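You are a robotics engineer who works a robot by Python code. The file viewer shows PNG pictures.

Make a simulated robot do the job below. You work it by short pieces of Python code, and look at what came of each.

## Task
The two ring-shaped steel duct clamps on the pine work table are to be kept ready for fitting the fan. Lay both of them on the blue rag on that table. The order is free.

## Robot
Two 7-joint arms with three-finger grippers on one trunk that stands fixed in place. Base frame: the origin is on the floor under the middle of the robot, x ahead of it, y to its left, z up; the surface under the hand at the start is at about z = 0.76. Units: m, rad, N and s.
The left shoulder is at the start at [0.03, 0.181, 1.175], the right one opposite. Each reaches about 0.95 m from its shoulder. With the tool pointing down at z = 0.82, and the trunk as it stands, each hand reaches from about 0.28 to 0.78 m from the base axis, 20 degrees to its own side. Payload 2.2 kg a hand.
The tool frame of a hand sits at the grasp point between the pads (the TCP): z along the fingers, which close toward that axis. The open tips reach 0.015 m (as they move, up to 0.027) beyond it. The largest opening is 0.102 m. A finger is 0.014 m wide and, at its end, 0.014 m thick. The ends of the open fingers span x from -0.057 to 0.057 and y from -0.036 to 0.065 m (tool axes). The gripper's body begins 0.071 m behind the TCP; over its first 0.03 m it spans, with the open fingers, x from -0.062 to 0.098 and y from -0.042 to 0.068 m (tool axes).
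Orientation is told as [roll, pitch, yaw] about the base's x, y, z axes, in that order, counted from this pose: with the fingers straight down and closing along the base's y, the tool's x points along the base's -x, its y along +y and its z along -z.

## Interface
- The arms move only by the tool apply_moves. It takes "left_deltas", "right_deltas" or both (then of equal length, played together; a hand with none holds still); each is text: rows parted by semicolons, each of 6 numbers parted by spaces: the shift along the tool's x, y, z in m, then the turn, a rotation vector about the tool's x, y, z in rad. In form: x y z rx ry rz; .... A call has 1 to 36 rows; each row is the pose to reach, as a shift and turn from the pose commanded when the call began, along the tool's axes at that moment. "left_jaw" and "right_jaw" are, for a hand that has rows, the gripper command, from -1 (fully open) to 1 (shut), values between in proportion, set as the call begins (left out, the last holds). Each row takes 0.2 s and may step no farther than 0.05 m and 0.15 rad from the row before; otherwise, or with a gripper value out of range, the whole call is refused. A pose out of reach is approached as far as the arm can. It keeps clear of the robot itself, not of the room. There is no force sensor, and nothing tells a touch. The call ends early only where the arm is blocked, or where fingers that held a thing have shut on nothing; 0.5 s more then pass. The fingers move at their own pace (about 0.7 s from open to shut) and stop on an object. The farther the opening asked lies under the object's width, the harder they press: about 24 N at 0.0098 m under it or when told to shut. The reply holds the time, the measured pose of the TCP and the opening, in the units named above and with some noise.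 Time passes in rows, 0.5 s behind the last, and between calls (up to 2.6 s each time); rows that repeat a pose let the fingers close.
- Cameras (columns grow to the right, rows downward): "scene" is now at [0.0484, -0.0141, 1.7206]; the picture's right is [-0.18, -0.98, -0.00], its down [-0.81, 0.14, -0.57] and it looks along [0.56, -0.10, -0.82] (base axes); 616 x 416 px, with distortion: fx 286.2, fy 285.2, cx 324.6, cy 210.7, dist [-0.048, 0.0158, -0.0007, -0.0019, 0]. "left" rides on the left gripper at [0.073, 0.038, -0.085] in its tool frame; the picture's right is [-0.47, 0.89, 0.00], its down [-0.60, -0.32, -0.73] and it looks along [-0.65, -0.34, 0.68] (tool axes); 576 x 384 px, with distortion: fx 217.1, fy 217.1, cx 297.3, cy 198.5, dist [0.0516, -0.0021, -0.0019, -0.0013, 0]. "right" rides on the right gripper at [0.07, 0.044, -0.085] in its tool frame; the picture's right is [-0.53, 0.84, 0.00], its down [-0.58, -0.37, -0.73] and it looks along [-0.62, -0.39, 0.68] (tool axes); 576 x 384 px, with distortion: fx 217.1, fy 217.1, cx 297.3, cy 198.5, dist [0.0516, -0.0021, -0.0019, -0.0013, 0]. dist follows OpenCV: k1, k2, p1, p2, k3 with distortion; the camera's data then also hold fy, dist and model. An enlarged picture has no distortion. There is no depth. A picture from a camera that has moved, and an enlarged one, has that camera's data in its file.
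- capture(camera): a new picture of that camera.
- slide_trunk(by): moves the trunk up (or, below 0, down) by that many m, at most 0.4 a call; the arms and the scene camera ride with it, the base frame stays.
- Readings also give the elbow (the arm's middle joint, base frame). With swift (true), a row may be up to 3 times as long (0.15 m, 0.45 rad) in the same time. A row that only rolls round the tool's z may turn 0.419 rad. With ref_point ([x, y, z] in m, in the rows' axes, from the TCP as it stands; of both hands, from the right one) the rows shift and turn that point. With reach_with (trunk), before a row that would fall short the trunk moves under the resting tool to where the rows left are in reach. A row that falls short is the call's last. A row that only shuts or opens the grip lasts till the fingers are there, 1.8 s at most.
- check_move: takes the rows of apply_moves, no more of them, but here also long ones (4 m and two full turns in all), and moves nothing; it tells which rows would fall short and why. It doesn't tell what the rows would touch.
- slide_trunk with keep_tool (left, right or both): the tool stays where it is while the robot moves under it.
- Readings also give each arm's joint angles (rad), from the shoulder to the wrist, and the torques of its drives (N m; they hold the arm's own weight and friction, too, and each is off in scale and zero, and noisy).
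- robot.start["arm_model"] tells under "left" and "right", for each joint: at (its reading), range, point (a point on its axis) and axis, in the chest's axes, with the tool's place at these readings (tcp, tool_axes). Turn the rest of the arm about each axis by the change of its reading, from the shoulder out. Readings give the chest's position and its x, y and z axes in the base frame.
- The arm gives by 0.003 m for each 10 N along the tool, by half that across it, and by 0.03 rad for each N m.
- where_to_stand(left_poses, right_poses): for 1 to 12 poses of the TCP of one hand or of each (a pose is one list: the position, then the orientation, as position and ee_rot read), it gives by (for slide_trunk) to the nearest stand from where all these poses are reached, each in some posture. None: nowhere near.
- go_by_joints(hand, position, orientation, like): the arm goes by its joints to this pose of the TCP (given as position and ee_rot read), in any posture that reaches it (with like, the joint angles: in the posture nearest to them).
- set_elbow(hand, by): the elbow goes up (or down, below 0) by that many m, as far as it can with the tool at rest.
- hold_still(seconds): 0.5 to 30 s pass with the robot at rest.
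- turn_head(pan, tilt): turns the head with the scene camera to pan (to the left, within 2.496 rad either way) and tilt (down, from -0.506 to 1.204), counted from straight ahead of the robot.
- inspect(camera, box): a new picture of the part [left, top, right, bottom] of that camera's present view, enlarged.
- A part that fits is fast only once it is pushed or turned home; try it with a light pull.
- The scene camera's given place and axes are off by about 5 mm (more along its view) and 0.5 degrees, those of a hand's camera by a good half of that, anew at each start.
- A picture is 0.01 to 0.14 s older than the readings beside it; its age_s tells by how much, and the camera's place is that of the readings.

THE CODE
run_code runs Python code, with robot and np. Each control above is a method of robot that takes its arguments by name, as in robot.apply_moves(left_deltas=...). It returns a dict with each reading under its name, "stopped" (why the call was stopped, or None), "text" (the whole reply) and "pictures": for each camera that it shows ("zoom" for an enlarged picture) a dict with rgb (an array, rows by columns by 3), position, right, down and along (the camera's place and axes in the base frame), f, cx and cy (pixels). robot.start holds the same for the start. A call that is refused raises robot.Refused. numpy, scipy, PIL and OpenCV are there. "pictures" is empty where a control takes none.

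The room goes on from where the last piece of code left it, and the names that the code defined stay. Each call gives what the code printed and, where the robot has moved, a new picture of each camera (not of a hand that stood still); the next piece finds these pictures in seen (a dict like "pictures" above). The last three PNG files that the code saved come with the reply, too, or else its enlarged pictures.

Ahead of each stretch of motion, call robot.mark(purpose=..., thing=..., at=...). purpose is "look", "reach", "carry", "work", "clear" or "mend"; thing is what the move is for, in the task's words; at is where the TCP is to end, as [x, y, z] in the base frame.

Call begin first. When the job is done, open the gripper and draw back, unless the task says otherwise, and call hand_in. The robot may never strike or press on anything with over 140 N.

Request:
begin()

```text
The code runs in /workdir/runs/start0.
t: 0.0
left_position: [0.5744, 0.142, 1.0207]
left_ee_rot: [0.001, 0.003, -0.002]
left_gripper_width: 0.0999
left_joint angles: [-0.115, 0.607, 0.15, 1.552, -0.442, 0.922, 0.4]
left_joint torques: [-10.14, -17.9, -11.72, -7.39, -0.08, 0.11, 0.08]
left_elbow: [0.2905, 0.2412, 1.4335]
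right_position: [0.5152, -0.3447, 1.028]
right_ee_rot: [0.001, 0.003, 0.0]
right_gripper_width: 0.0996
right_joint angles: [0.251, 0.335, 0.251, 1.623, -0.442, 0.887, 0.023]
right_joint torques: [-5.74, -22.97, -10.75, -9.19, -0.1, -0.28, -0.46]
right_elbow: [0.2225, -0.3372, 1.4499]
trunk travel left (down, up): [-0.259, 0.281]
chest position: [0.0034, -0.0013, 1.1734]
chest axes: [[1.0, -0.0004, -0.0034], [0.0004, 1.0, 0.0007], [0.0034, -0.0007, 1.0]]
head pan, tilt: [-0.176, 0.965]
at 0 s; pictures: scene, right, left
```

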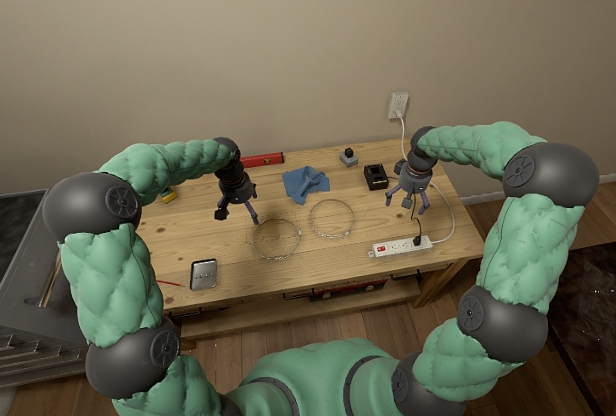

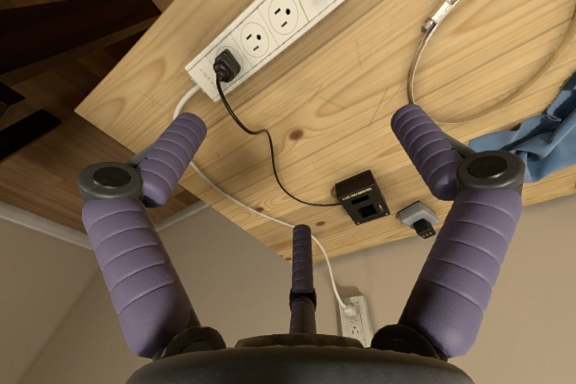

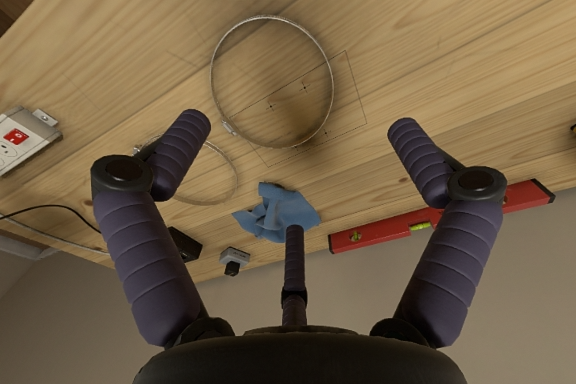

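```python
from PIL import Image
import pickle
print(robot.start.keys())
for k,v in robot.start['pictures'].items():
    print(k,{a:b for a,b in v.items() if a!='rgb'})
print(robot.start['arm_model'])
z1=robot.inspect(camera='scene',box=[240,150,380,275])
print(z1['text'])
print({a:b for a,b in z1['pictures']['zoom'].items() if a!='rgb'}, z1['pictures']['zoom']['rgb'].shape)
z2=robot.inspect(camera='left',box=[190,0,360,170])
z3=robot.inspect(camera='left',box=[215,165,335,255])
```

```text
dict_keys(['stopped', 'text', 't', 'left_position', 'left_ee_rot', 'left_gripper_width', 'left_joint angles', 'left_joint torques', 'left_elbow', 'right_position', 'right_ee_rot', 'right_gripper_width', 'right_joint angles', 'right_joint torques', 'right_elbow', 'trunk travel left (down, up)', 'chest position', 'chest axes', 'head pan, tilt', 'pictures', 'arm_model'])
scene {'position': array([ 0.0484, -0.0141,  1.7206]), 'right': array([-1.754e-01, -9.845e-01, -1.000e-04]), 'down': array([-0.8118,  0.1446, -0.5658]), 'along': array([ 0.557 , -0.0992, -0.8245]), 'f': 286.2, 'cx': 324.6, 'cy': 210.7, 'fy': 285.2, 'dist': array([-0.048 ,  0.0158, -0.0007, -0.0019,  0.    ]), 'model': 'radial', 'age_s': 0.117}
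right {'position': array([ 0.4455, -0.302 ,  1.1136]), 'right': array([ 5.347e-01,  8.450e-01, -4.000e-04]), 'down': array([ 0.5775, -0.365 ,  0.7303]), 'along': array([ 0.617 , -0.3907, -0.6832]), 'f': 217.1, 'cx': 297.3, 'cy': 198.5, 'fy': 217.1, 'dist': array([ 0.0516, -0.0021, -0.0019, -0.0013,  0.    ]), 'model': 'radial', 'age_s': 0.137}
left {'position': array([0.5036, 0.1792, 1.1059]), 'right': array([ 4.661e-01,  8.848e-01, -3.000e-04]), 'down': array([ 0.6044, -0.3182,  0.7302]), 'along': array([ 0.6461, -0.3405, -0.6832]), 'f': 217.1, 'cx': 297.3, 'cy': 198.5, 'fy': 217.1, 'dist': array([ 0.0516, -0.0021, -0.0019, -0.0013,  0.    ]), 'model': 'radial', 'age_s': 0.108}
{'left': {'at': [-0.11554, 0.60668, 0.1501, 1.55142, -0.44192, 0.92223, 0.40003], 'range': [[-2.25147, 2.25147], [-1.46608, 2.05949], [-0.45379, 1.65806], [0.03491, 2.56563], [-2.86234, 2.86234], [-2.00713, 2.00713], [-3.00197, 3.00197]], 'point': [[0.0266, 0.1245, -0.156], [0.026, 0.182, 0.0013], [0.1315, 0.2233, 0.1503], [0.2863, 0.2442, 0.2604], [0.3931, 0.2167, 0.2216], [0.5664, 0.1436, 0.0807], [0.5668, 0.1435, 0.0107]], 'axis': [[-0.0032, 0.3435, 0.9392], [0.1164, 0.9329, -0.3408], [0.1164, 0.9329, -0.3408], [0.1164, 0.9329, -0.3408], [-0.7374, 0.3111, 0.5996], [0.3898, 0.9209, 0.0017], [-0.0058, 0.0006, 1.0]], 'slides': [False, False, False, False, False, False, False], 'tcp': [0.5677, 0.1434, -0.1478], 'tool_axes': [[-1.0, 0.0004, -0.0058], [0.0005, 1.0, -0.0006], [0.0058, -0.0006, -1.0]]}, 'right': {'at': [0.25185, 0.33598, 0.25185, 1.62368, -0.44174, 0.88698, 0.02251], 'range': [[-2.25147, 2.25147], [-1.46608, 2.05949], [-0.45379, 1.65806], [0.03491, 2.56563], [-2.86234, 2.86234], [-2.00713, 2.00713], [-3.00197, 3.00197]], 'point': [[0.0266, -0.1231, -0.1558], [0.026, -0.1805, 0.0016],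 [0.0852, -0.2554, 0.1626], [0.216, -0.3332, 0.278], [0.324, -0.3471, 0.2354], [0.507, -0.3432, 0.088], [0.5074, -0.3432, 0.018]], 'axis': [[0.0032, 0.3423, -0.9396], [0.2481, 0.9099, 0.3323], [0.2481, 0.9099, 0.3323], [0.2481, 0.9099, 0.3323], [0.7786, 0.0168, -0.6274], [-0.0221, 0.9998, -0.0007], [0.0057, -0.0005, -1.0]], 'slides': [False, False, False, False, False, False, False], 'tcp': [0.5083, -0.3433, -0.1405], 'tool_axes': [[-1.0, 0.0003, -0.0057], [0.0003, 1.0, -0.0005], [0.0057, -0.0005, -1.0]]}}
3.31 times; it has an f, cx and cy of its own
{'position': array([ 0.0484, -0.0141,  1.7206]), 'right': array([-1.754e-01, -9.845e-01, -1.000e-04]), 'down': array([-0.8118,  0.1446, -0.5658]), 'along': array([ 0.557 , -0.0992, -0.8245]), 'f': 946.5, 'cx': 356.3, 'cy': 202.2, 'age_s': 0.117} (417, 616, 3)
at 0 s; pictures: 002_zoom.png, 003_zoom.png, 004_zoom.png
```

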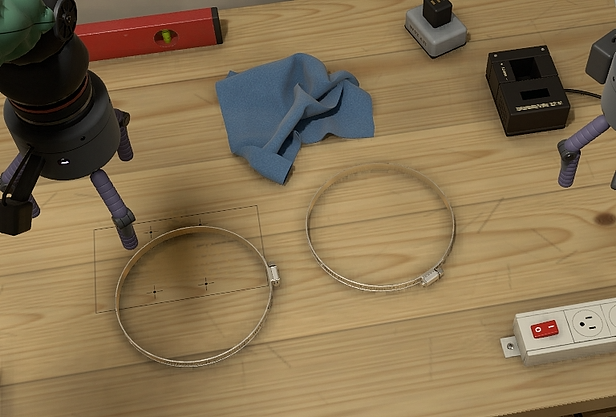

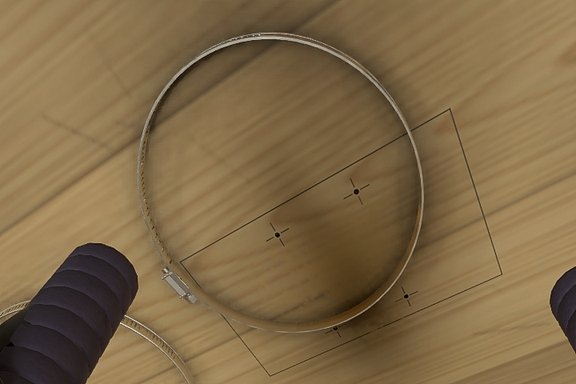

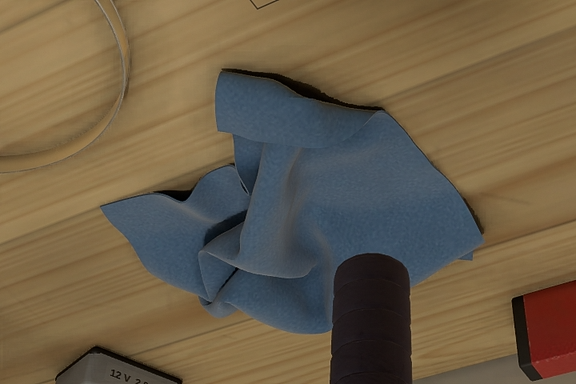

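```python
import cv2
def ray(p,u,v):
    fx=p['f']; fy=p.get('fy',fx)
    if 'dist' in p:
        K=np.array([[fx,0,p['cx']],[0,fy,p['cy']],[0,0,1.]])
        x,y=cv2.undistortPoints(np.array([[[u,v]]],float),K,np.array(p['dist'])).ravel()
    else:
        x=(u-p['cx'])/fx; y=(v-p['cy'])/fy
    d=x*np.array(p['right'])+y*np.array(p['down'])+np.array(p['along'])
    return np.array(p['position']),d/np.linalg.norm(d)
def onz(p,u,v,z):
    o,d=ray(p,u,v); return o+d*(z-o[2])/d[2]
def proj(p,X):
    X=np.atleast_2d(X)-np.array(p['position'])
    c=np.stack([X@np.array(p['right']),X@np.array(p['down']),X@np.array(p['along'])],1)
    fx=p['f']; fy=p.get('fy',fx)
    K=np.array([[fx,0,p['cx']],[0,fy,p['cy']],[0,0,1.]])
    uv,_=cv2.projectPoints(c.astype(float),np.zeros(3),np.zeros(3),K,np.array(p.get('dist',np.zeros(5)),float))
    return uv.reshape(-1,2)
def tri(obs):
    A=np.zeros((3,3));b=np.zeros(3);R=[]
    for p,u,v in obs:
        o,d=ray(p,u,v);M=np.eye(3)-np.outer(d,d);A+=M;b+=M@o;R.append((o,M))
    X=np.linalg.solve(A,b)
    return X,[round(float(np.linalg.norm(M@(X-o))),4) for o,M in R]
def zoom(cam,box): return robot.inspect(camera=cam,box=box)['pictures']['zoom']
def save(p,name,s=2):
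    im=p['rgb'] if isinstance(p,dict) else p
    Image.fromarray(im).resize((int(im.shape[1]*s),int(im.shape[0]*s)),Image.LANCZOS).save(name)
Z1=z1['pictures']['zoom'];Z2=z2['pictures']['zoom'];Z3=z3['pictures']['zoom']
# crosses
for a,b in [((206,283),(277,235)),((155,292),(356,191)),((151,232),(406,296)),((257,206),(270,376)),((95,230),(502,274)),((97,313),(450,109))]:
    print(tri([(Z1,*a),(Z2,*b)]))
Zr=zoom('scene',[268,158,348,212])
Za=zoom('scene',[238,211,318,267])
Zb=zoom('scene',[292,191,372,247])
save(Zr,'a.png');save(Za,'b.png');save(Zb,'c.png')
```

```text
(array([0.62735592, 0.06364429, 0.74129181]), [0.0005, 0.0005])
(array([0.63050552, 0.12543784, 0.73218194]), [0.0001, 0.0001])
(array([0.72114919, 0.12553609, 0.72878626]), [0.0019, 0.0019])
(array([ 0.72718799, -0.00887394,  0.74498585]), [0.003, 0.003])
(array([0.76036525, 0.20133283, 0.69400922]), [0.0018, 0.0018])
(array([0.6176302 , 0.19740879, 0.72436504]), [0.0022, 0.0022])
at 0 s; pictures: a.png, b.png, c.png
```

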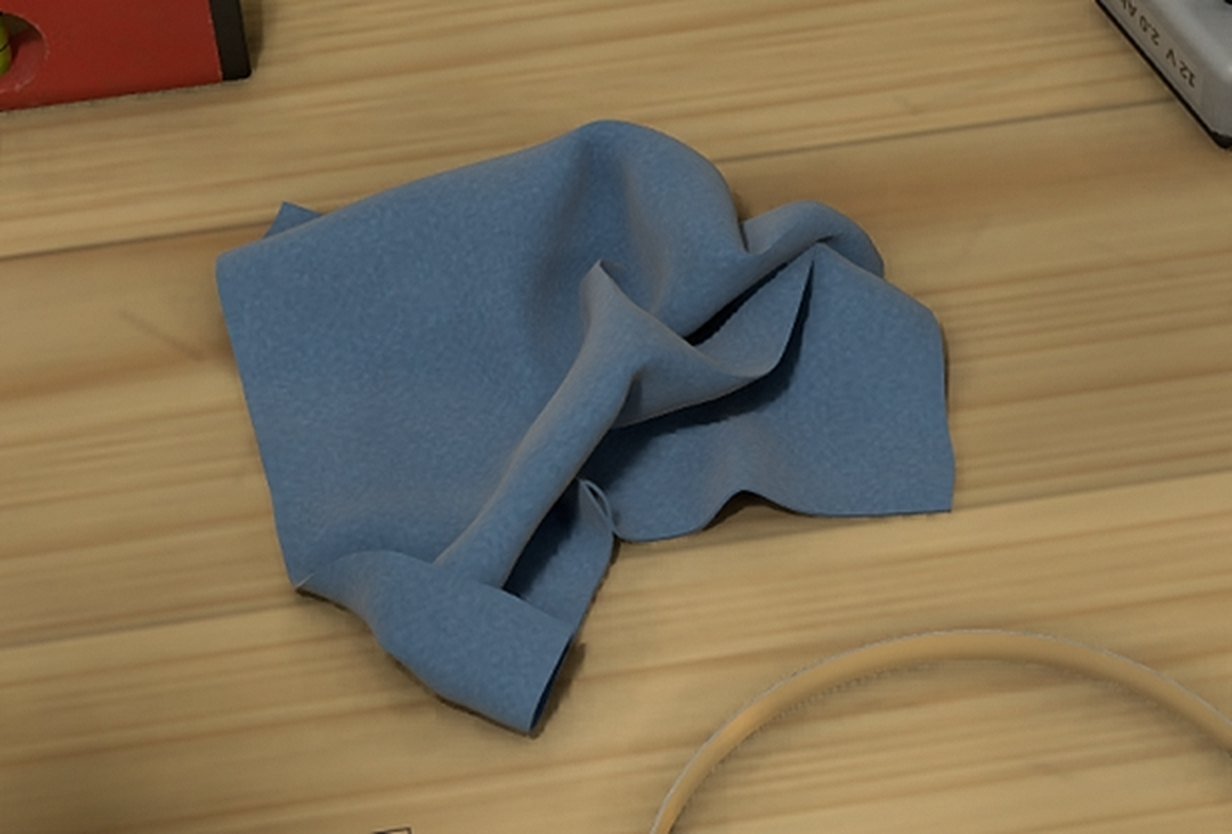

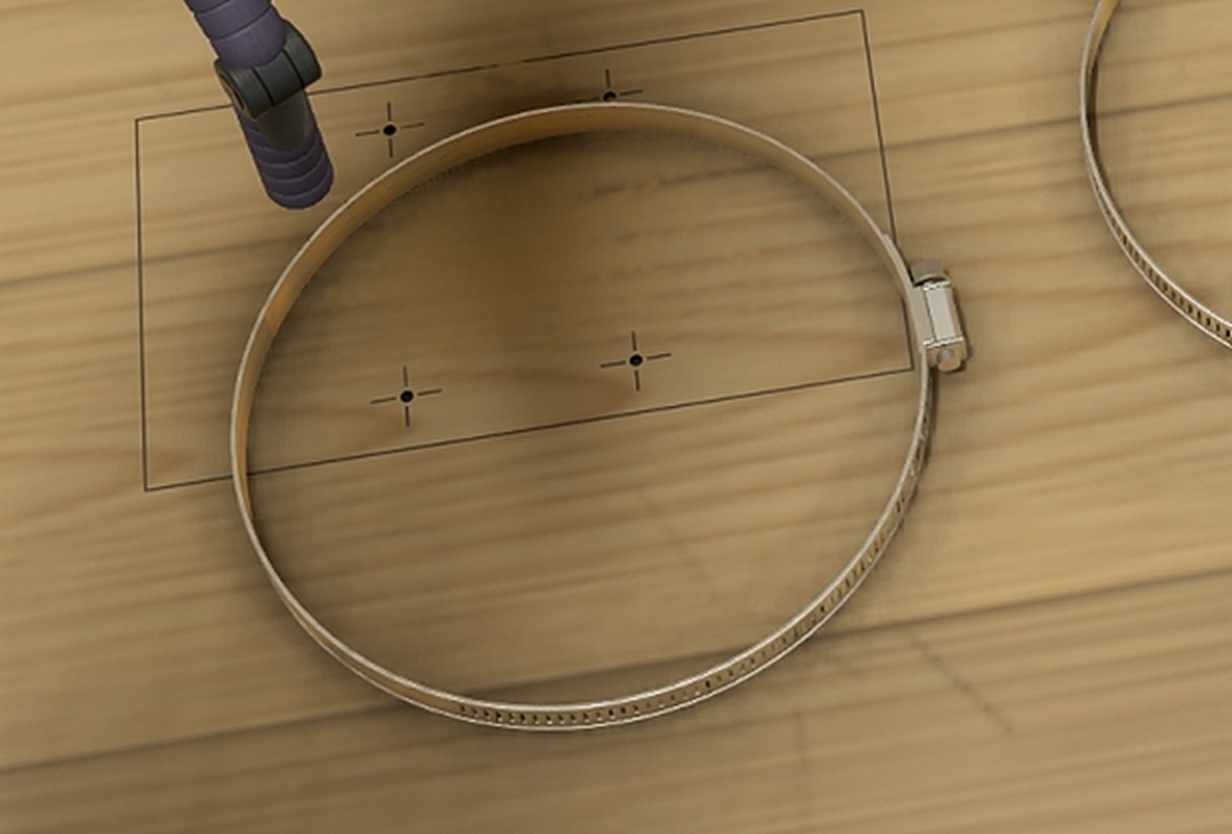

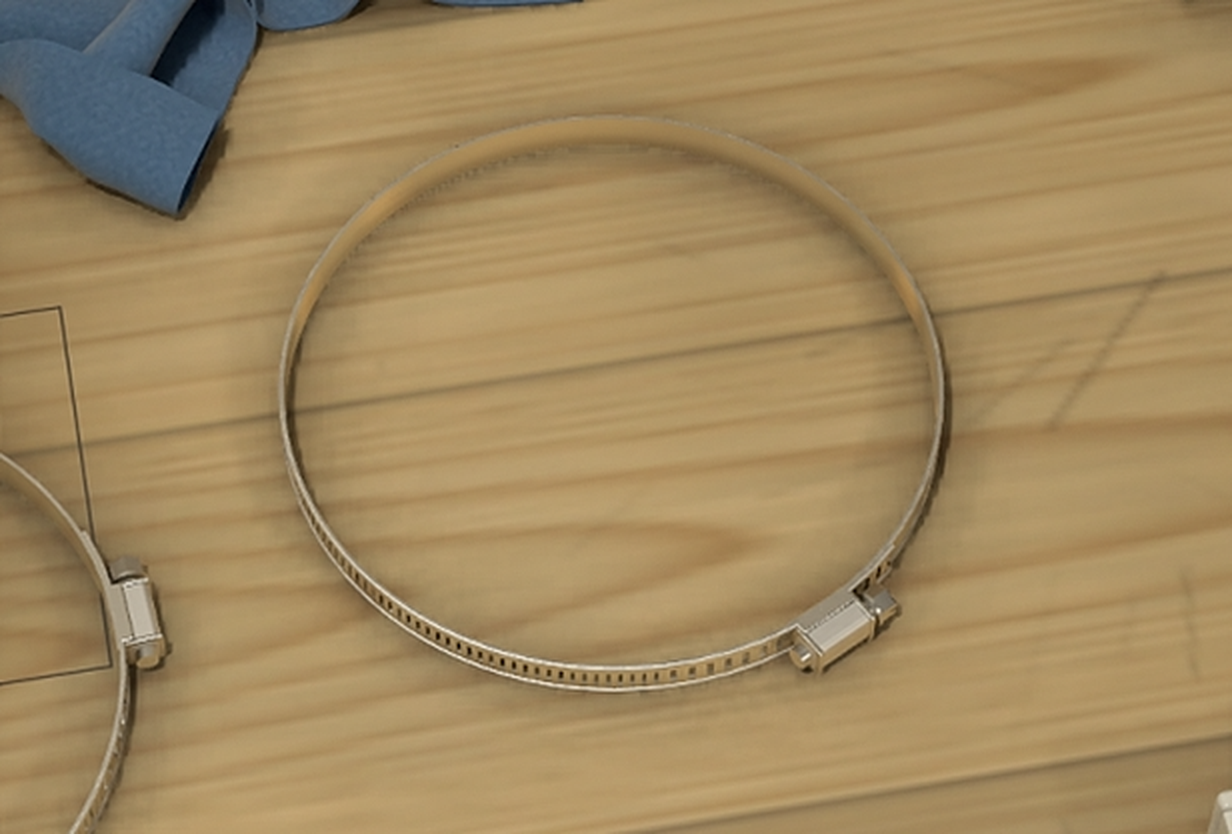

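```python
R1=zoom('right',[396,0,576,140])
R2=zoom('right',[456,70,576,190])
L1=zoom('left',[120,115,270,215])
save(R1,'a.png');save(R2,'b.png');save(L1,'c.png')
```

```text
at 0 s; pictures: a.png, b.png, c.png
```

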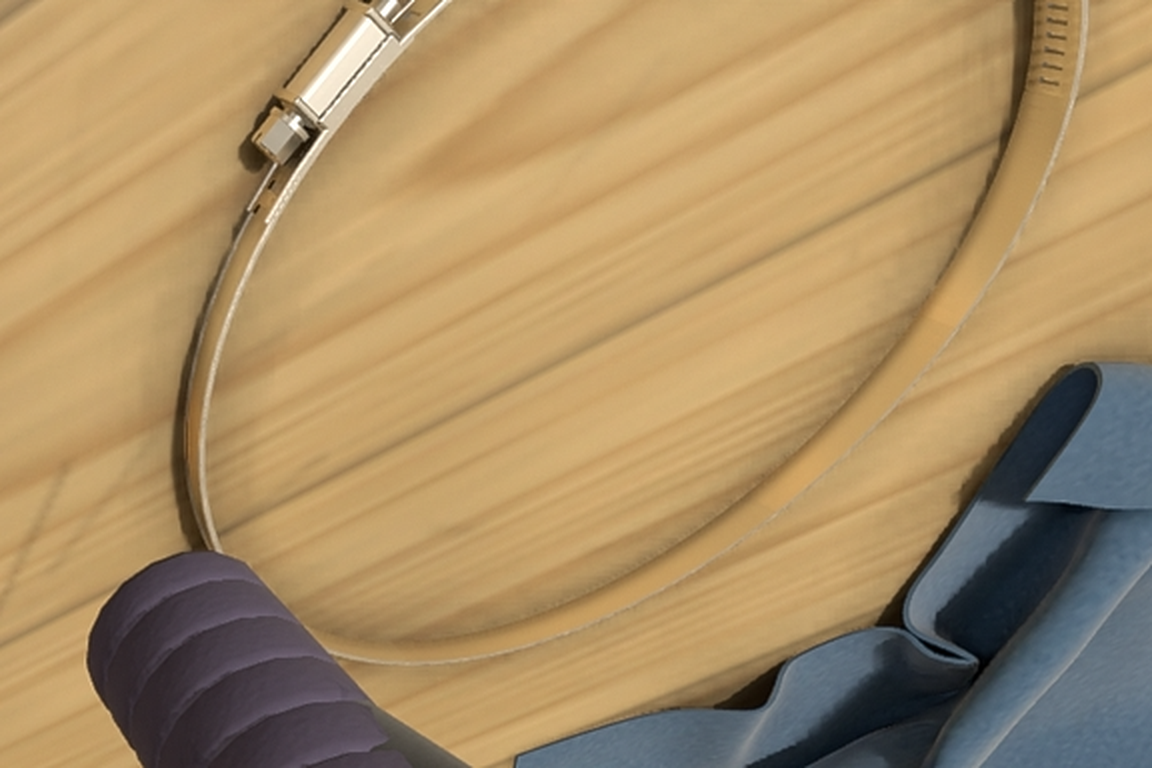

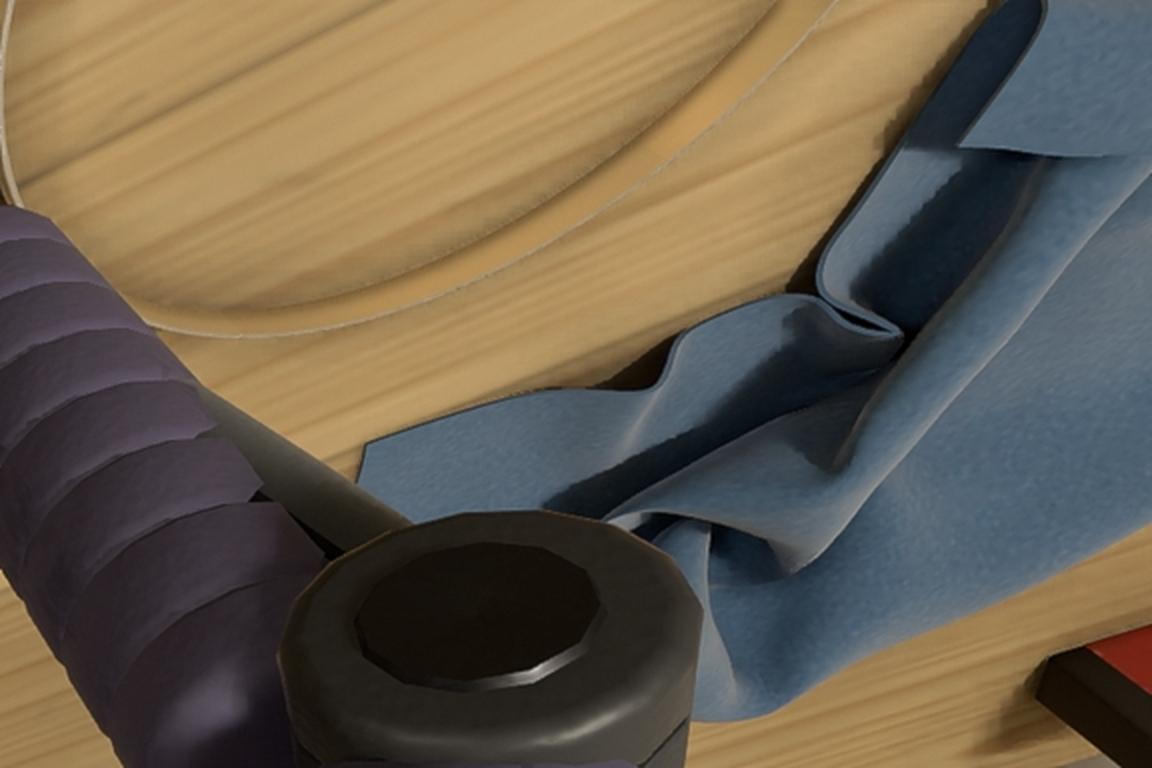

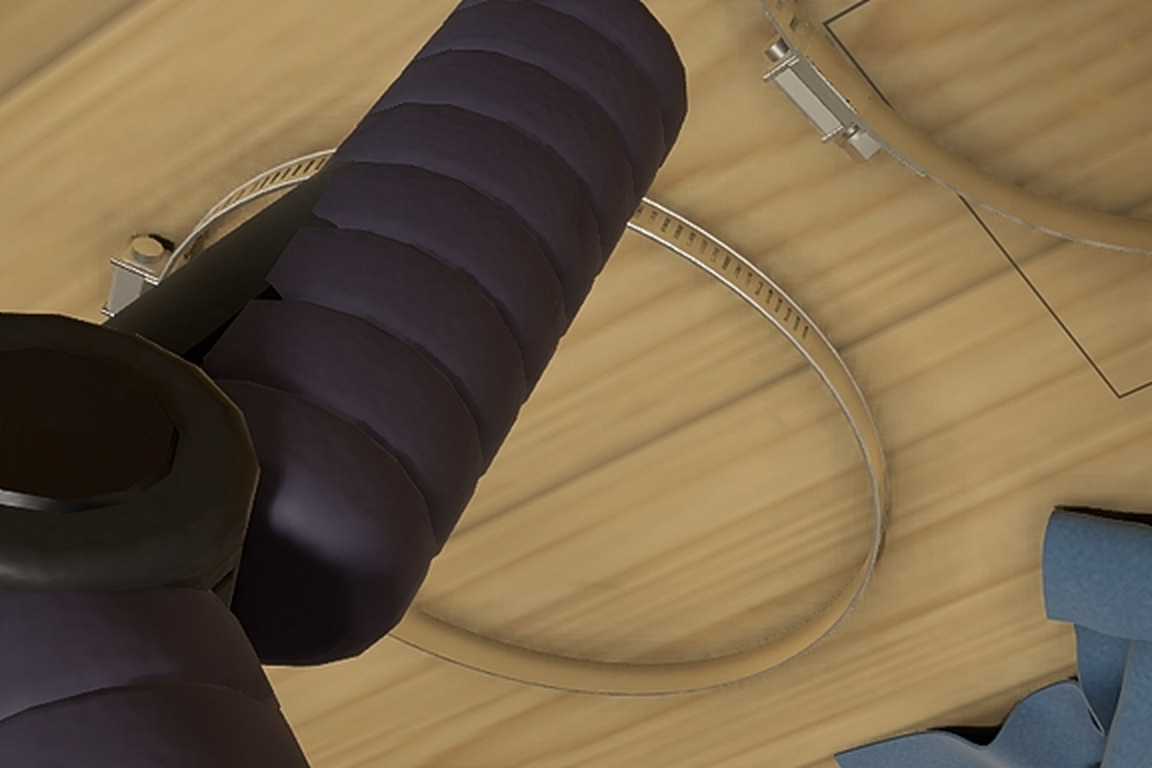

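```python
def h(u,v): return ((u+.5)/2-.5,(v+.5)/2-.5)
pts={
'corner flat':[(Zr,*h(951,511)),(R2,*h(365,443)),(Z3,101,207)],
'flap corner':[(Zr,*h(574,626)),(R2,*h(960,146)),(Z3,217,130)],
'peak':[(Zr,*h(600,262)),(R2,*h(790,574)),(Z3,308,276)],
'fold':[(Zr,*h(583,481)),(R2,*h(900,333)),(Z3,247,193)],
'peak2':[(Zr,*h(817,243)),(Z3,199,252)],
'leftnear':[(Zr,*h(297,587)),(Z3,384,110)],
'leftfar':[(Zr,*h(218,260)),(Z3,483,240)],
}
for k,o in pts.items():
    print(k,tri(o))
    if len(o)==3: print('   hands only',tri(o[1:]))
def circ(P):
    P=np.array(P)[:,:2];A=np.c_[2*P,np.ones(len(P))];s=np.linalg.lstsq(A,(P**2).sum(1),rcond=None)[0]
    r=np.sqrt(s[2]+s[0]**2+s[1]**2);return s[:2].round(4),round(r,4),np.abs(np.linalg.norm(P-s[:2],axis=1)-r).max().round(4)
A_s=[(610,103),(450,137),(330,220),(262,315),(233,440),(258,560),(340,654),(450,700),(560,706),(700,678),(830,590),(900,487),(924,390),(870,220),(760,133)]
B_s=[(600,116),(460,148),(350,226),(290,330),(282,420),(320,535),(420,622),(540,662),(680,661),(770,636),(900,530),(940,420),(925,305),(850,196),(740,137)]
A_l=[(270,37),(200,57),(153,113),(140,180),(155,250),(230,318),(290,333),(360,314),(410,255),(423,190),(400,112),(340,55)]
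B_r=[(275,222),(228,320),(203,450),(215,545),(340,657),(430,664),(560,636),(700,567),(850,455),(980,305),(1060,145),(1087,20)]
B_l=[(640,228),(750,303),(840,400),(879,500),(860,590),(770,665),(630,694),(500,678),(400,638),(200,228),(280,188)]
for z in (0.765,0.772,0.78):
    print(z)
    print(' A scene',circ([onz(Za,*h(*p),z) for p in A_s]),' left',circ([onz(Z2,*p,z) for p in A_l]))
    print(' B scene',circ([onz(Zb,*h(*p),z) for p in B_s]),' right',circ([onz(R1,*h(*p),z) for p in B_r]),' left',circ([onz(L1,*h(*p),z) for p in B_l]))
```

```text
corner flat (array([ 0.79595308, -0.16370369,  0.76363563]), [0.0066, 0.0033, 0.004])
   hands only (array([ 0.79774255, -0.16028922,  0.76438099]), [0.0008, 0.0008])
flap corner (array([ 0.76019835, -0.05420508,  0.7824288 ]), [0.0064, 0.0031, 0.004])
   hands only (array([ 0.76210168, -0.05059075,  0.7828445 ]), [0.0001, 0.0001])
peak (array([ 0.88252613, -0.07640344,  0.78784708]), [0.0087, 0.0037, 0.0058])
   hands only (array([ 0.88556175, -0.07162981,  0.78774531]), [0.0003, 0.0003])
fold (array([ 0.80253259, -0.06324524,  0.78961949]), [0.006, 0.0031, 0.0036])
   hands only (array([ 0.80438542, -0.05988095,  0.78984176]), [0.0006, 0.0006])
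peak2 (array([ 0.88841326, -0.15105471,  0.75412557]), [0.0117, 0.0117])
leftnear (array([0.81581151, 0.01353256, 0.74592974]), [0.0041, 0.0041])
leftfar (array([0.91956802, 0.02438389, 0.76895017]), [0.0042, 0.0042])
0.765
 A scene (array([0.6047, 0.0775]), np.float64(0.0889), np.float64(0.0014))  left (array([0.61  , 0.0817]), np.float64(0.0908), np.float64(0.002))
 B scene (array([ 0.6608, -0.1521]), np.float64(0.0893), np.float64(0.0021))  right (array([ 0.6654, -0.1366]), np.float64(0.0919), np.float64(0.0008))  left (array([ 0.6654, -0.1524]), np.float64(0.0908), np.float64(0.0014))
0.772
 A scene (array([0.6006, 0.0768]), np.float64(0.0883), np.float64(0.0014))  left (array([0.6078, 0.0837]), np.float64(0.0889), np.float64(0.0019))
 B scene (array([ 0.6563, -0.1511]), np.float64(0.0886), np.float64(0.0021))  right (array([ 0.661 , -0.1399]), np.float64(0.09), np.float64(0.0007))  left (array([ 0.6621, -0.1456]), np.float64(0.0889), np.float64(0.0013))
0.78
 A scene (array([0.5959, 0.0761]), np.float64(0.0875), np.float64(0.0013))  left (array([0.6053, 0.086 ]), np.float64(0.0868), np.float64(0.0019))
 B scene (array([ 0.6511, -0.1499]), np.float64(0.0879), np.float64(0.002))  right (array([ 0.656 , -0.1437]), np.float64(0.0879), np.float64(0.0007))  left (array([ 0.6583, -0.1378]), np.float64(0.0868), np.float64(0.0013))
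at 0 s; pictures: none, as the robot has not moved
```

```python
def ortho(p,z,x0=0.70,x1=0.98,y0=-0.22,y1=0.08,res=0.0004,off=(0,0)):
    xs=np.arange(x1,x0,-res);ys=np.arange(y1,y0,-res)
    X,Y=np.meshgrid(xs,ys,indexing='ij')
    uv=proj(p,np.stack([X.ravel()-off[0],Y.ravel()-off[1],np.full(X.size,z)],1)).reshape(*X.shape,2).astype(np.float32)
    im=cv2.remap(p['rgb'],uv[...,0],uv[...,1],cv2.INTER_CUBIC)
    def px(x,y): return (int(round((y1-y)/res)),int(round((x1-x)/res)))
    for x in np.arange(np.ceil(x0/0.02)*0.02,x1,0.02):
        cv2.putText(im,'%.2f'%x,(0,px(x,0)[1]+4),0,0.4,(255,255,255),1)
        for y in np.arange(np.ceil(y0/0.02)*0.02,y1,0.02):
            cv2.circle(im,px(x,y),1,(255,255,255),-1)
    for y in np.arange(np.ceil(y0/0.02)*0.02,y1,0.02):
        cv2.putText(im,'%.2f'%y,(px(0,y)[0]-18,12),0,0.35,(255,255,255),1)
    return im,px
im1,px=ortho(Zr,0.776,off=(0.006,0.009))
im2,_=ortho(Z3,0.776)
for im in (im1,im2): cv2.circle(im,px(0.84,-0.06),int(0.088/0.0004),(255,0,0),1)
save(np.hstack([im1,im2]),'a.png',1)
G1=zoom('scene',[195,165,285,232]);G2=zoom('scene',[370,155,460,222])
save(G1,'b.png');save(G2,'c.png')
```

```text
at 0 s; pictures: a.png, b.png, c.png
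```

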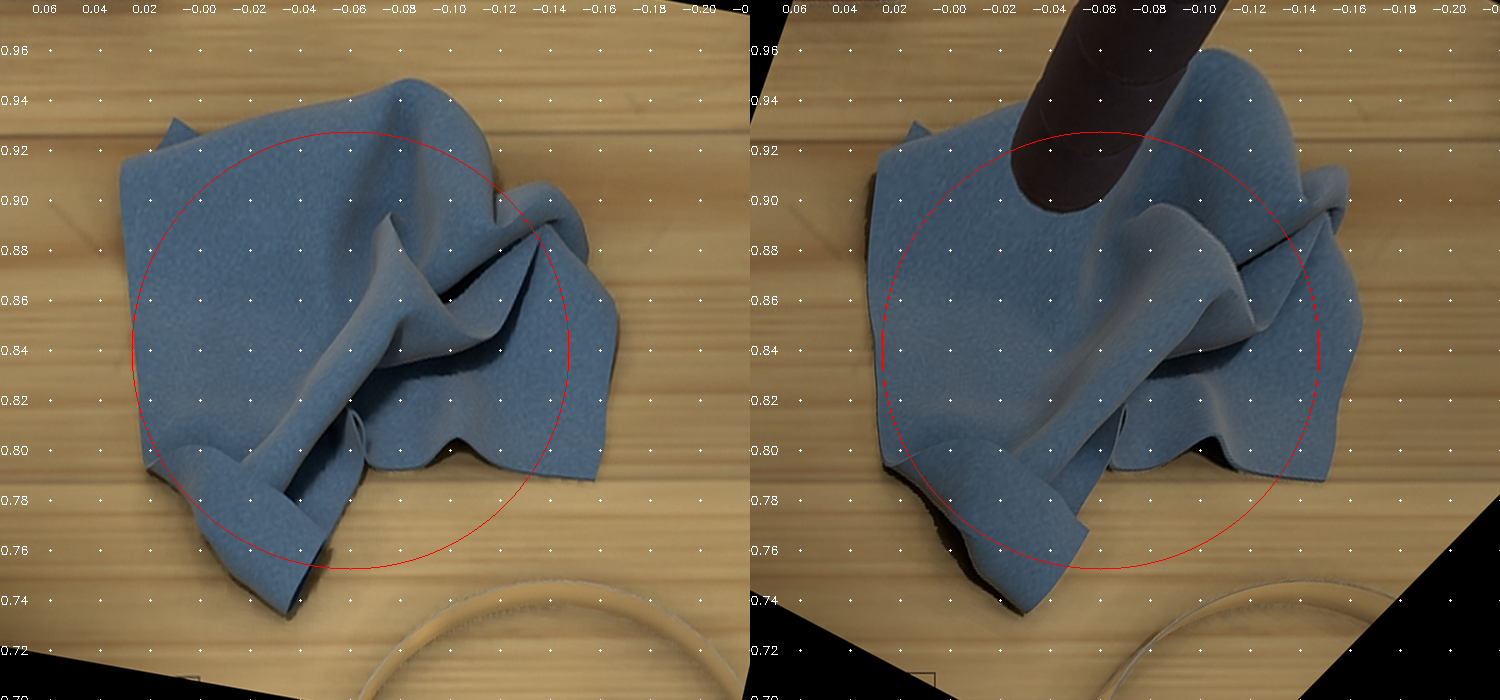

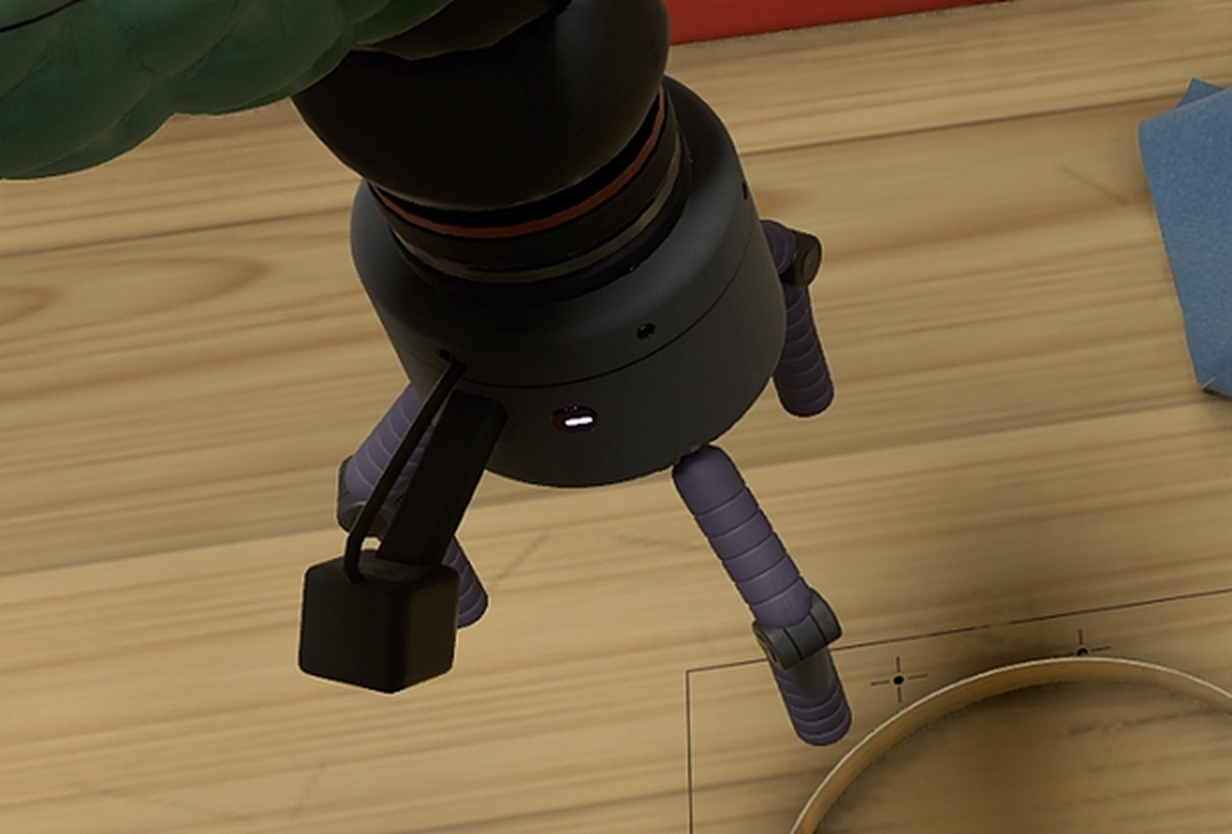

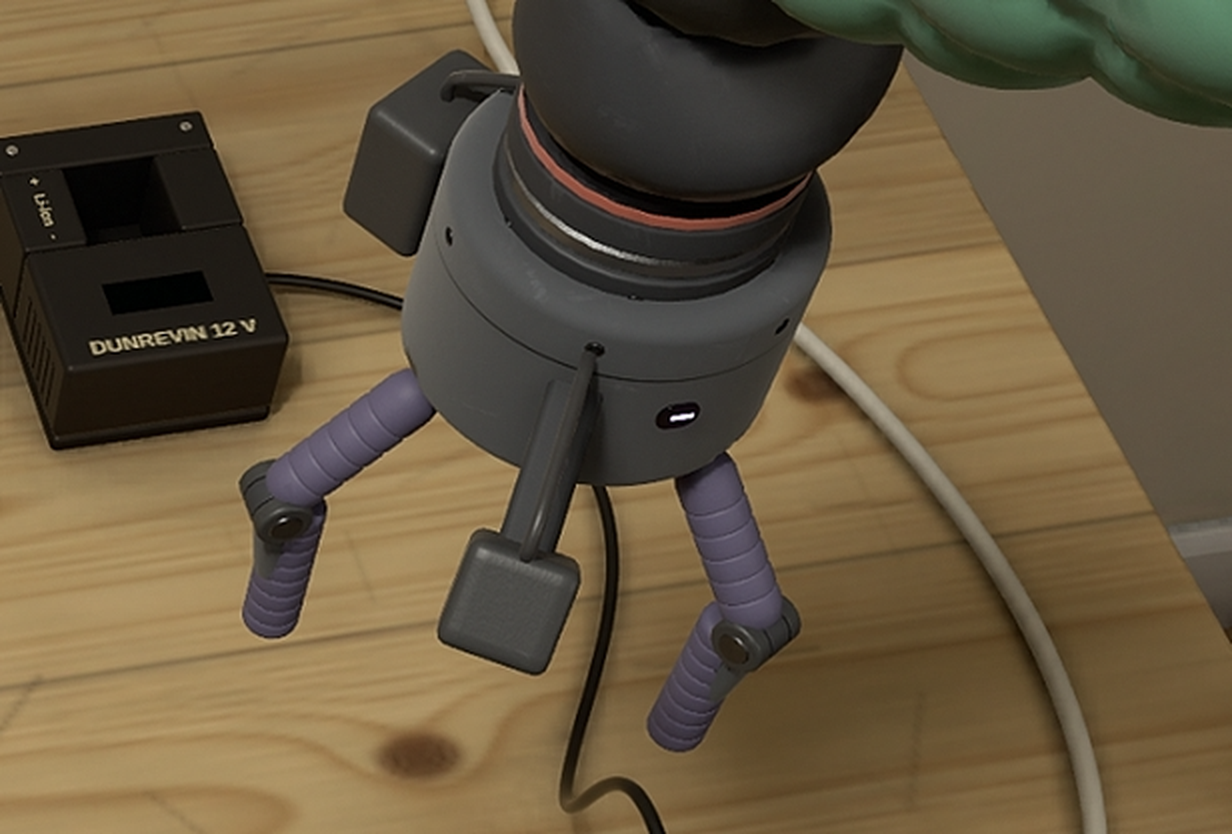

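```python
from scipy.spatial.transform import Rotation as Rot, Slerp
R0=np.diag([-1.,1,-1])
def Rof(rpy): return Rot.from_euler('xyz',rpy).as_matrix()@R0
cmd={'p':np.array(robot.start['left_position'],float),'R':Rof(robot.start['left_ee_rot'])}
def rows(poses):
    out=[]
    for p,R in poses:
        d=cmd['R'].T@(np.array(p)-cmd['p']); r=Rot.from_matrix(cmd['R'].T@R).as_rotvec()
        out.append(' '.join('%.5f'%v for v in np.r_[d,r]))
    return '; '.join(out)
def bez(ctrl,R1,n,rot_span=(0,1)):
    from math import comb
    C=np.array([cmd['p']]+[np.array(c,float) for c in ctrl]);m=len(C)-1
    t=np.linspace(0,1,400);B=sum(comb(m,i)*((t**i)*(1-t)**(m-i))[:,None]*C[i] for i in range(m+1))
    s=np.r_[0,np.cumsum(np.linalg.norm(np.diff(B,axis=0),axis=1))];s/=max(s[-1],1e-9)
    sl=Slerp([0,1],Rot.from_matrix([cmd['R'],R1]));out=[]
    for k in range(1,n+1):
        u=k/n;e=u*u*(3-2*u)
        w=np.clip((e-rot_span[0])/(rot_span[1]-rot_span[0]),0,1)
        out.append((np.array([np.interp(e,s,B[:,j]) for j in range(3)]),sl(w).as_matrix()))
    return out
log=[]
def go(poses,jaw=None):
    kw={'left_deltas':rows(poses)}
    if jaw is not None: kw['left_jaw']=jaw
    r=robot.apply_moves(**kw);log.append(r)
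    if r['stopped']: cmd['p']=np.array(r['left_position']);cmd['R']=Rof(r['left_ee_rot']);print('STOPPED',r['text'])
    else: cmd['p'],cmd['R']=np.array(poses[-1][0]),poses[-1][1]
    print({k:r[k] for k in ('t','left_position','left_ee_rot','left_gripper_width','left_joint torques','stopped')})
    return r
P=[[0.531,0.129,0.79,0,0,0],[0.777,-0.02,0.87,0,0,0],[0.777,-0.02,0.805,0,0,0],[0.583,-0.098,0.79,0,0,0]]
print(robot.where_to_stand(left_poses=P)['text'])
print(robot.check_move(left_deltas=rows([(p[:3],Rof(p[3:])) for p in P]))['text'])
print('housing A',onz(Z2,178,285,0.775),'B',onz(R1,*h(345,65),0.775))
```

```text
by: None
left hand would fall short: row 2, 3, 4 (row 2: the arm is stretched; short by 0.056 m and 0.0 rad; another posture of the arm reaches the last pose; with reach_with the robot looks for a place from which the rows are in reach)
housing A [ 0.61386714 -0.00667204  0.775     ] B [ 0.57292287 -0.18544947  0.775     ]
at 0 s; pictures: scene
```

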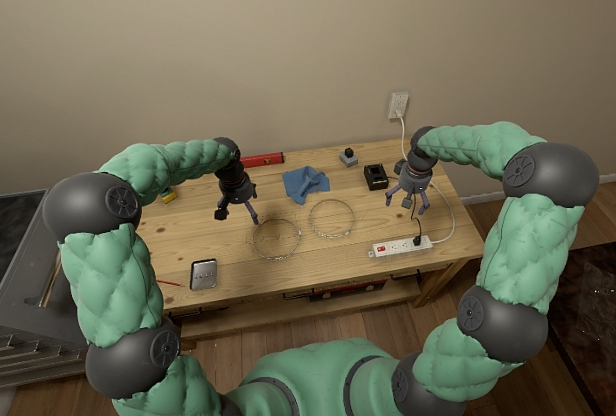

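```python
CM={s:{'p':np.array(robot.start[s+'_position'],float),'R':Rof(robot.start[s+'_ee_rot'])} for s in ('left','right')}
def rpy(R): return Rot.from_matrix(R@R0.T).as_euler('xyz')
def Rg(phi,tilt=0):
    # single finger inside the ring, ring lies toward phi; tilt leans the fingers toward phi
    return (Rot.from_euler('z',phi,degrees=True)*Rot.from_euler('y',-tilt,degrees=True)*Rot.from_euler('z',30,degrees=True)).as_matrix()@R0
def rows(s,poses):
    c=CM[s];out=[]
    for p,R in poses:
        d=c['R'].T@(np.array(p)-c['p']); r=Rot.from_matrix(c['R'].T@R).as_rotvec()
        out.append(' '.join('%.5f'%v for v in np.r_[d,r]))
    return '; '.join(out)
def path(s,ctrl,R1,n,rot_span=(0,1)):
    global cmd
    cmd=CM[s]; return bez(ctrl,R1,n,rot_span)
def go(left=None,right=None,**kw):
    P={s:p for s,p in (('left',left),('right',right)) if p}
    for s,p in P.items(): kw[s+'_deltas']=rows(s,p)
    r=robot.apply_moves(**kw);log.append(r)
    if r['stopped']: print('STOPPED',r['text'])
    for s,p in P.items():
        err=np.linalg.norm(np.array(r[s+'_position'])-p[-1][0])
        if r['stopped']: CM[s]={'p':np.array(r[s+'_position']),'R':Rof(r[s+'_ee_rot'])}
        else: CM[s]={'p':np.array(p[-1][0]),'R':p[-1][1]}
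        print(s,'t',r['t'],'aim',np.round(p[-1][0],4),rpy(p[-1][1]).round(3),'err %.4f'%err,{k:r[s+'_'+k] for k in ('position','ee_rot','gripper_width','joint angles','joint torques')},r['chest position'])
    return r
for s,c,phi in (('right',(0.853,-0.066),6),('left',(0.838,-0.056),-16)):
    for tilt in (0,4,6,8,10,12,14):
        R=Rg(phi,tilt);u=np.array([np.cos(np.radians(phi)),np.sin(np.radians(phi)),0])
        p=np.array([*c,0.79])-0.088*np.cos(np.radians(tilt))*u-0.022*R[:,2]
        print(s,tilt,p.round(3),robot.where_to_stand(**{s+'_poses':[[*map(float,p),*map(float,rpy(R))]]})['text'],'|',robot.check_move(**{s+'_deltas':rows(s,[(p,R)])})['text'][:110])
C1=zoom('scene',[360,185,470,265]);C2=zoom('right',[170,30,380,220])
```

```text
right 0 [ 0.765 -0.075  0.812] by: None | right hand would fall short: row 1 (row 1: the arm is stretched; short by 0.036 m and 0.052 rad; no clear post
right 4 [ 0.764 -0.075  0.812] by: None | right hand would fall short: row 1 (row 1: the arm is stretched; short by 0.014 m and 0.017 rad; the last pose
right 6 [ 0.764 -0.075  0.812] by: None | every row is in reach
right 8 [ 0.763 -0.075  0.812] by: None | every row is in reach
right 10 [ 0.763 -0.075  0.812] by: None | every row is in reach
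right 12 [ 0.763 -0.075  0.812] by: None | every row is in reach
right 14 [ 0.763 -0.075  0.811] by: -0.1 | every row is in reach
left 0 [ 0.753 -0.032  0.812] by: None | left hand would fall short: row 1 (row 1: the arm is stretched; short by 0.052 m and 0.035 rad; no clear postu
left 4 [ 0.752 -0.031  0.812] by: None | left hand would fall short: row 1 (row 1: the arm is stretched; short by 0.031 m and 0.017 rad; no clear postu
left 6 [ 0.752 -0.031  0.812] by: None | left hand would fall short: row 1 (row 1: the arm is stretched; short by 0.02 m and 0.017 rad; no clear postur
left 8 [ 0.751 -0.031  0.812] by: None | left hand would fall short: row 1 (row 1: the arm is stretched; short by 0.009 m and 0.0 rad; the last pose is
left 10 [ 0.751 -0.031  0.812] by: None | every row is in reach
left 12 [ 0.751 -0.031  0.812] by: None | every row is in reach
left 14 [ 0.751 -0.031  0.811] by: None | every row is in reach
at 0 s; pictures: scene, 044_zoom.png, 045_zoom.png
```

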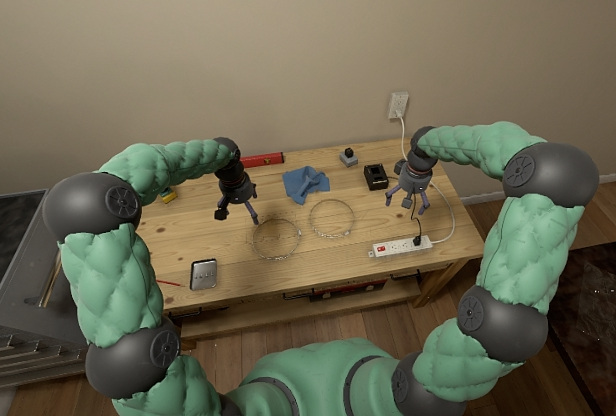

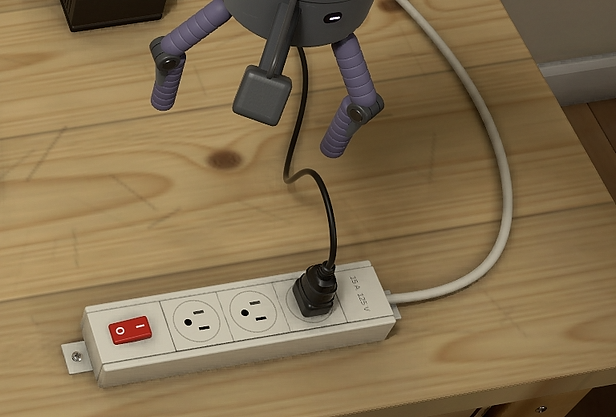

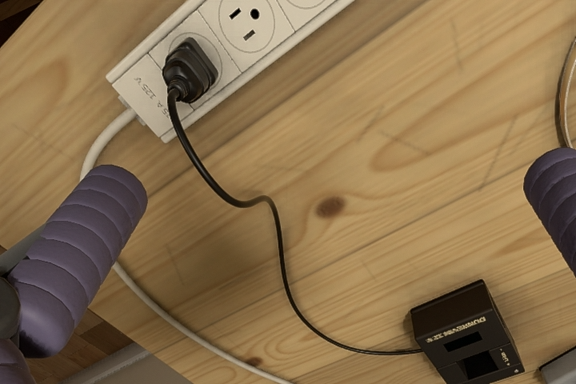

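```python
def U(a): return np.array([np.cos(np.radians(a)),np.sin(np.radians(a)),0])
cB=np.array([0.6585,-0.142,0]);gB=cB-0.091*U(-8)
robot.mark(purpose='reach',thing='right steel duct clamp',at=[float(gB[0]),float(gB[1]),0.791])
r=go(right=path('right',[gB+[0,0,0.95],gB+[0,0,0.83]],Rg(-8),12,(0,0.85)),right_jaw=0.25)
H1=robot.capture(camera='right')['pictures']['right']
H1z=zoom('right',[180,100,420,260])
S1=zoom('scene',[295,195,375,250])
save(H1,'a.png');save(H1z,'b.png');save(S1,'c.png')
```

```text
right t 3.9 aim [ 0.5684 -0.1293  0.83  ] [0.    0.    0.384] err 0.0013 {'position': [0.5674, -0.1295, 0.8309], 'ee_rot': [-0.001, 0.002, 0.384], 'gripper_width': 0.0357, 'joint angles': [-0.021, 0.813, 0.419, 1.377, -0.625, 0.634, 0.164], 'joint torques': [-8.17, -27.32, -10.93, -7.42, -0.02, -0.22, -0.49]} [0.004, 0.0008, 1.1736]
at 4 s; pictures: scene, right, a.png, b.png, c.png
```

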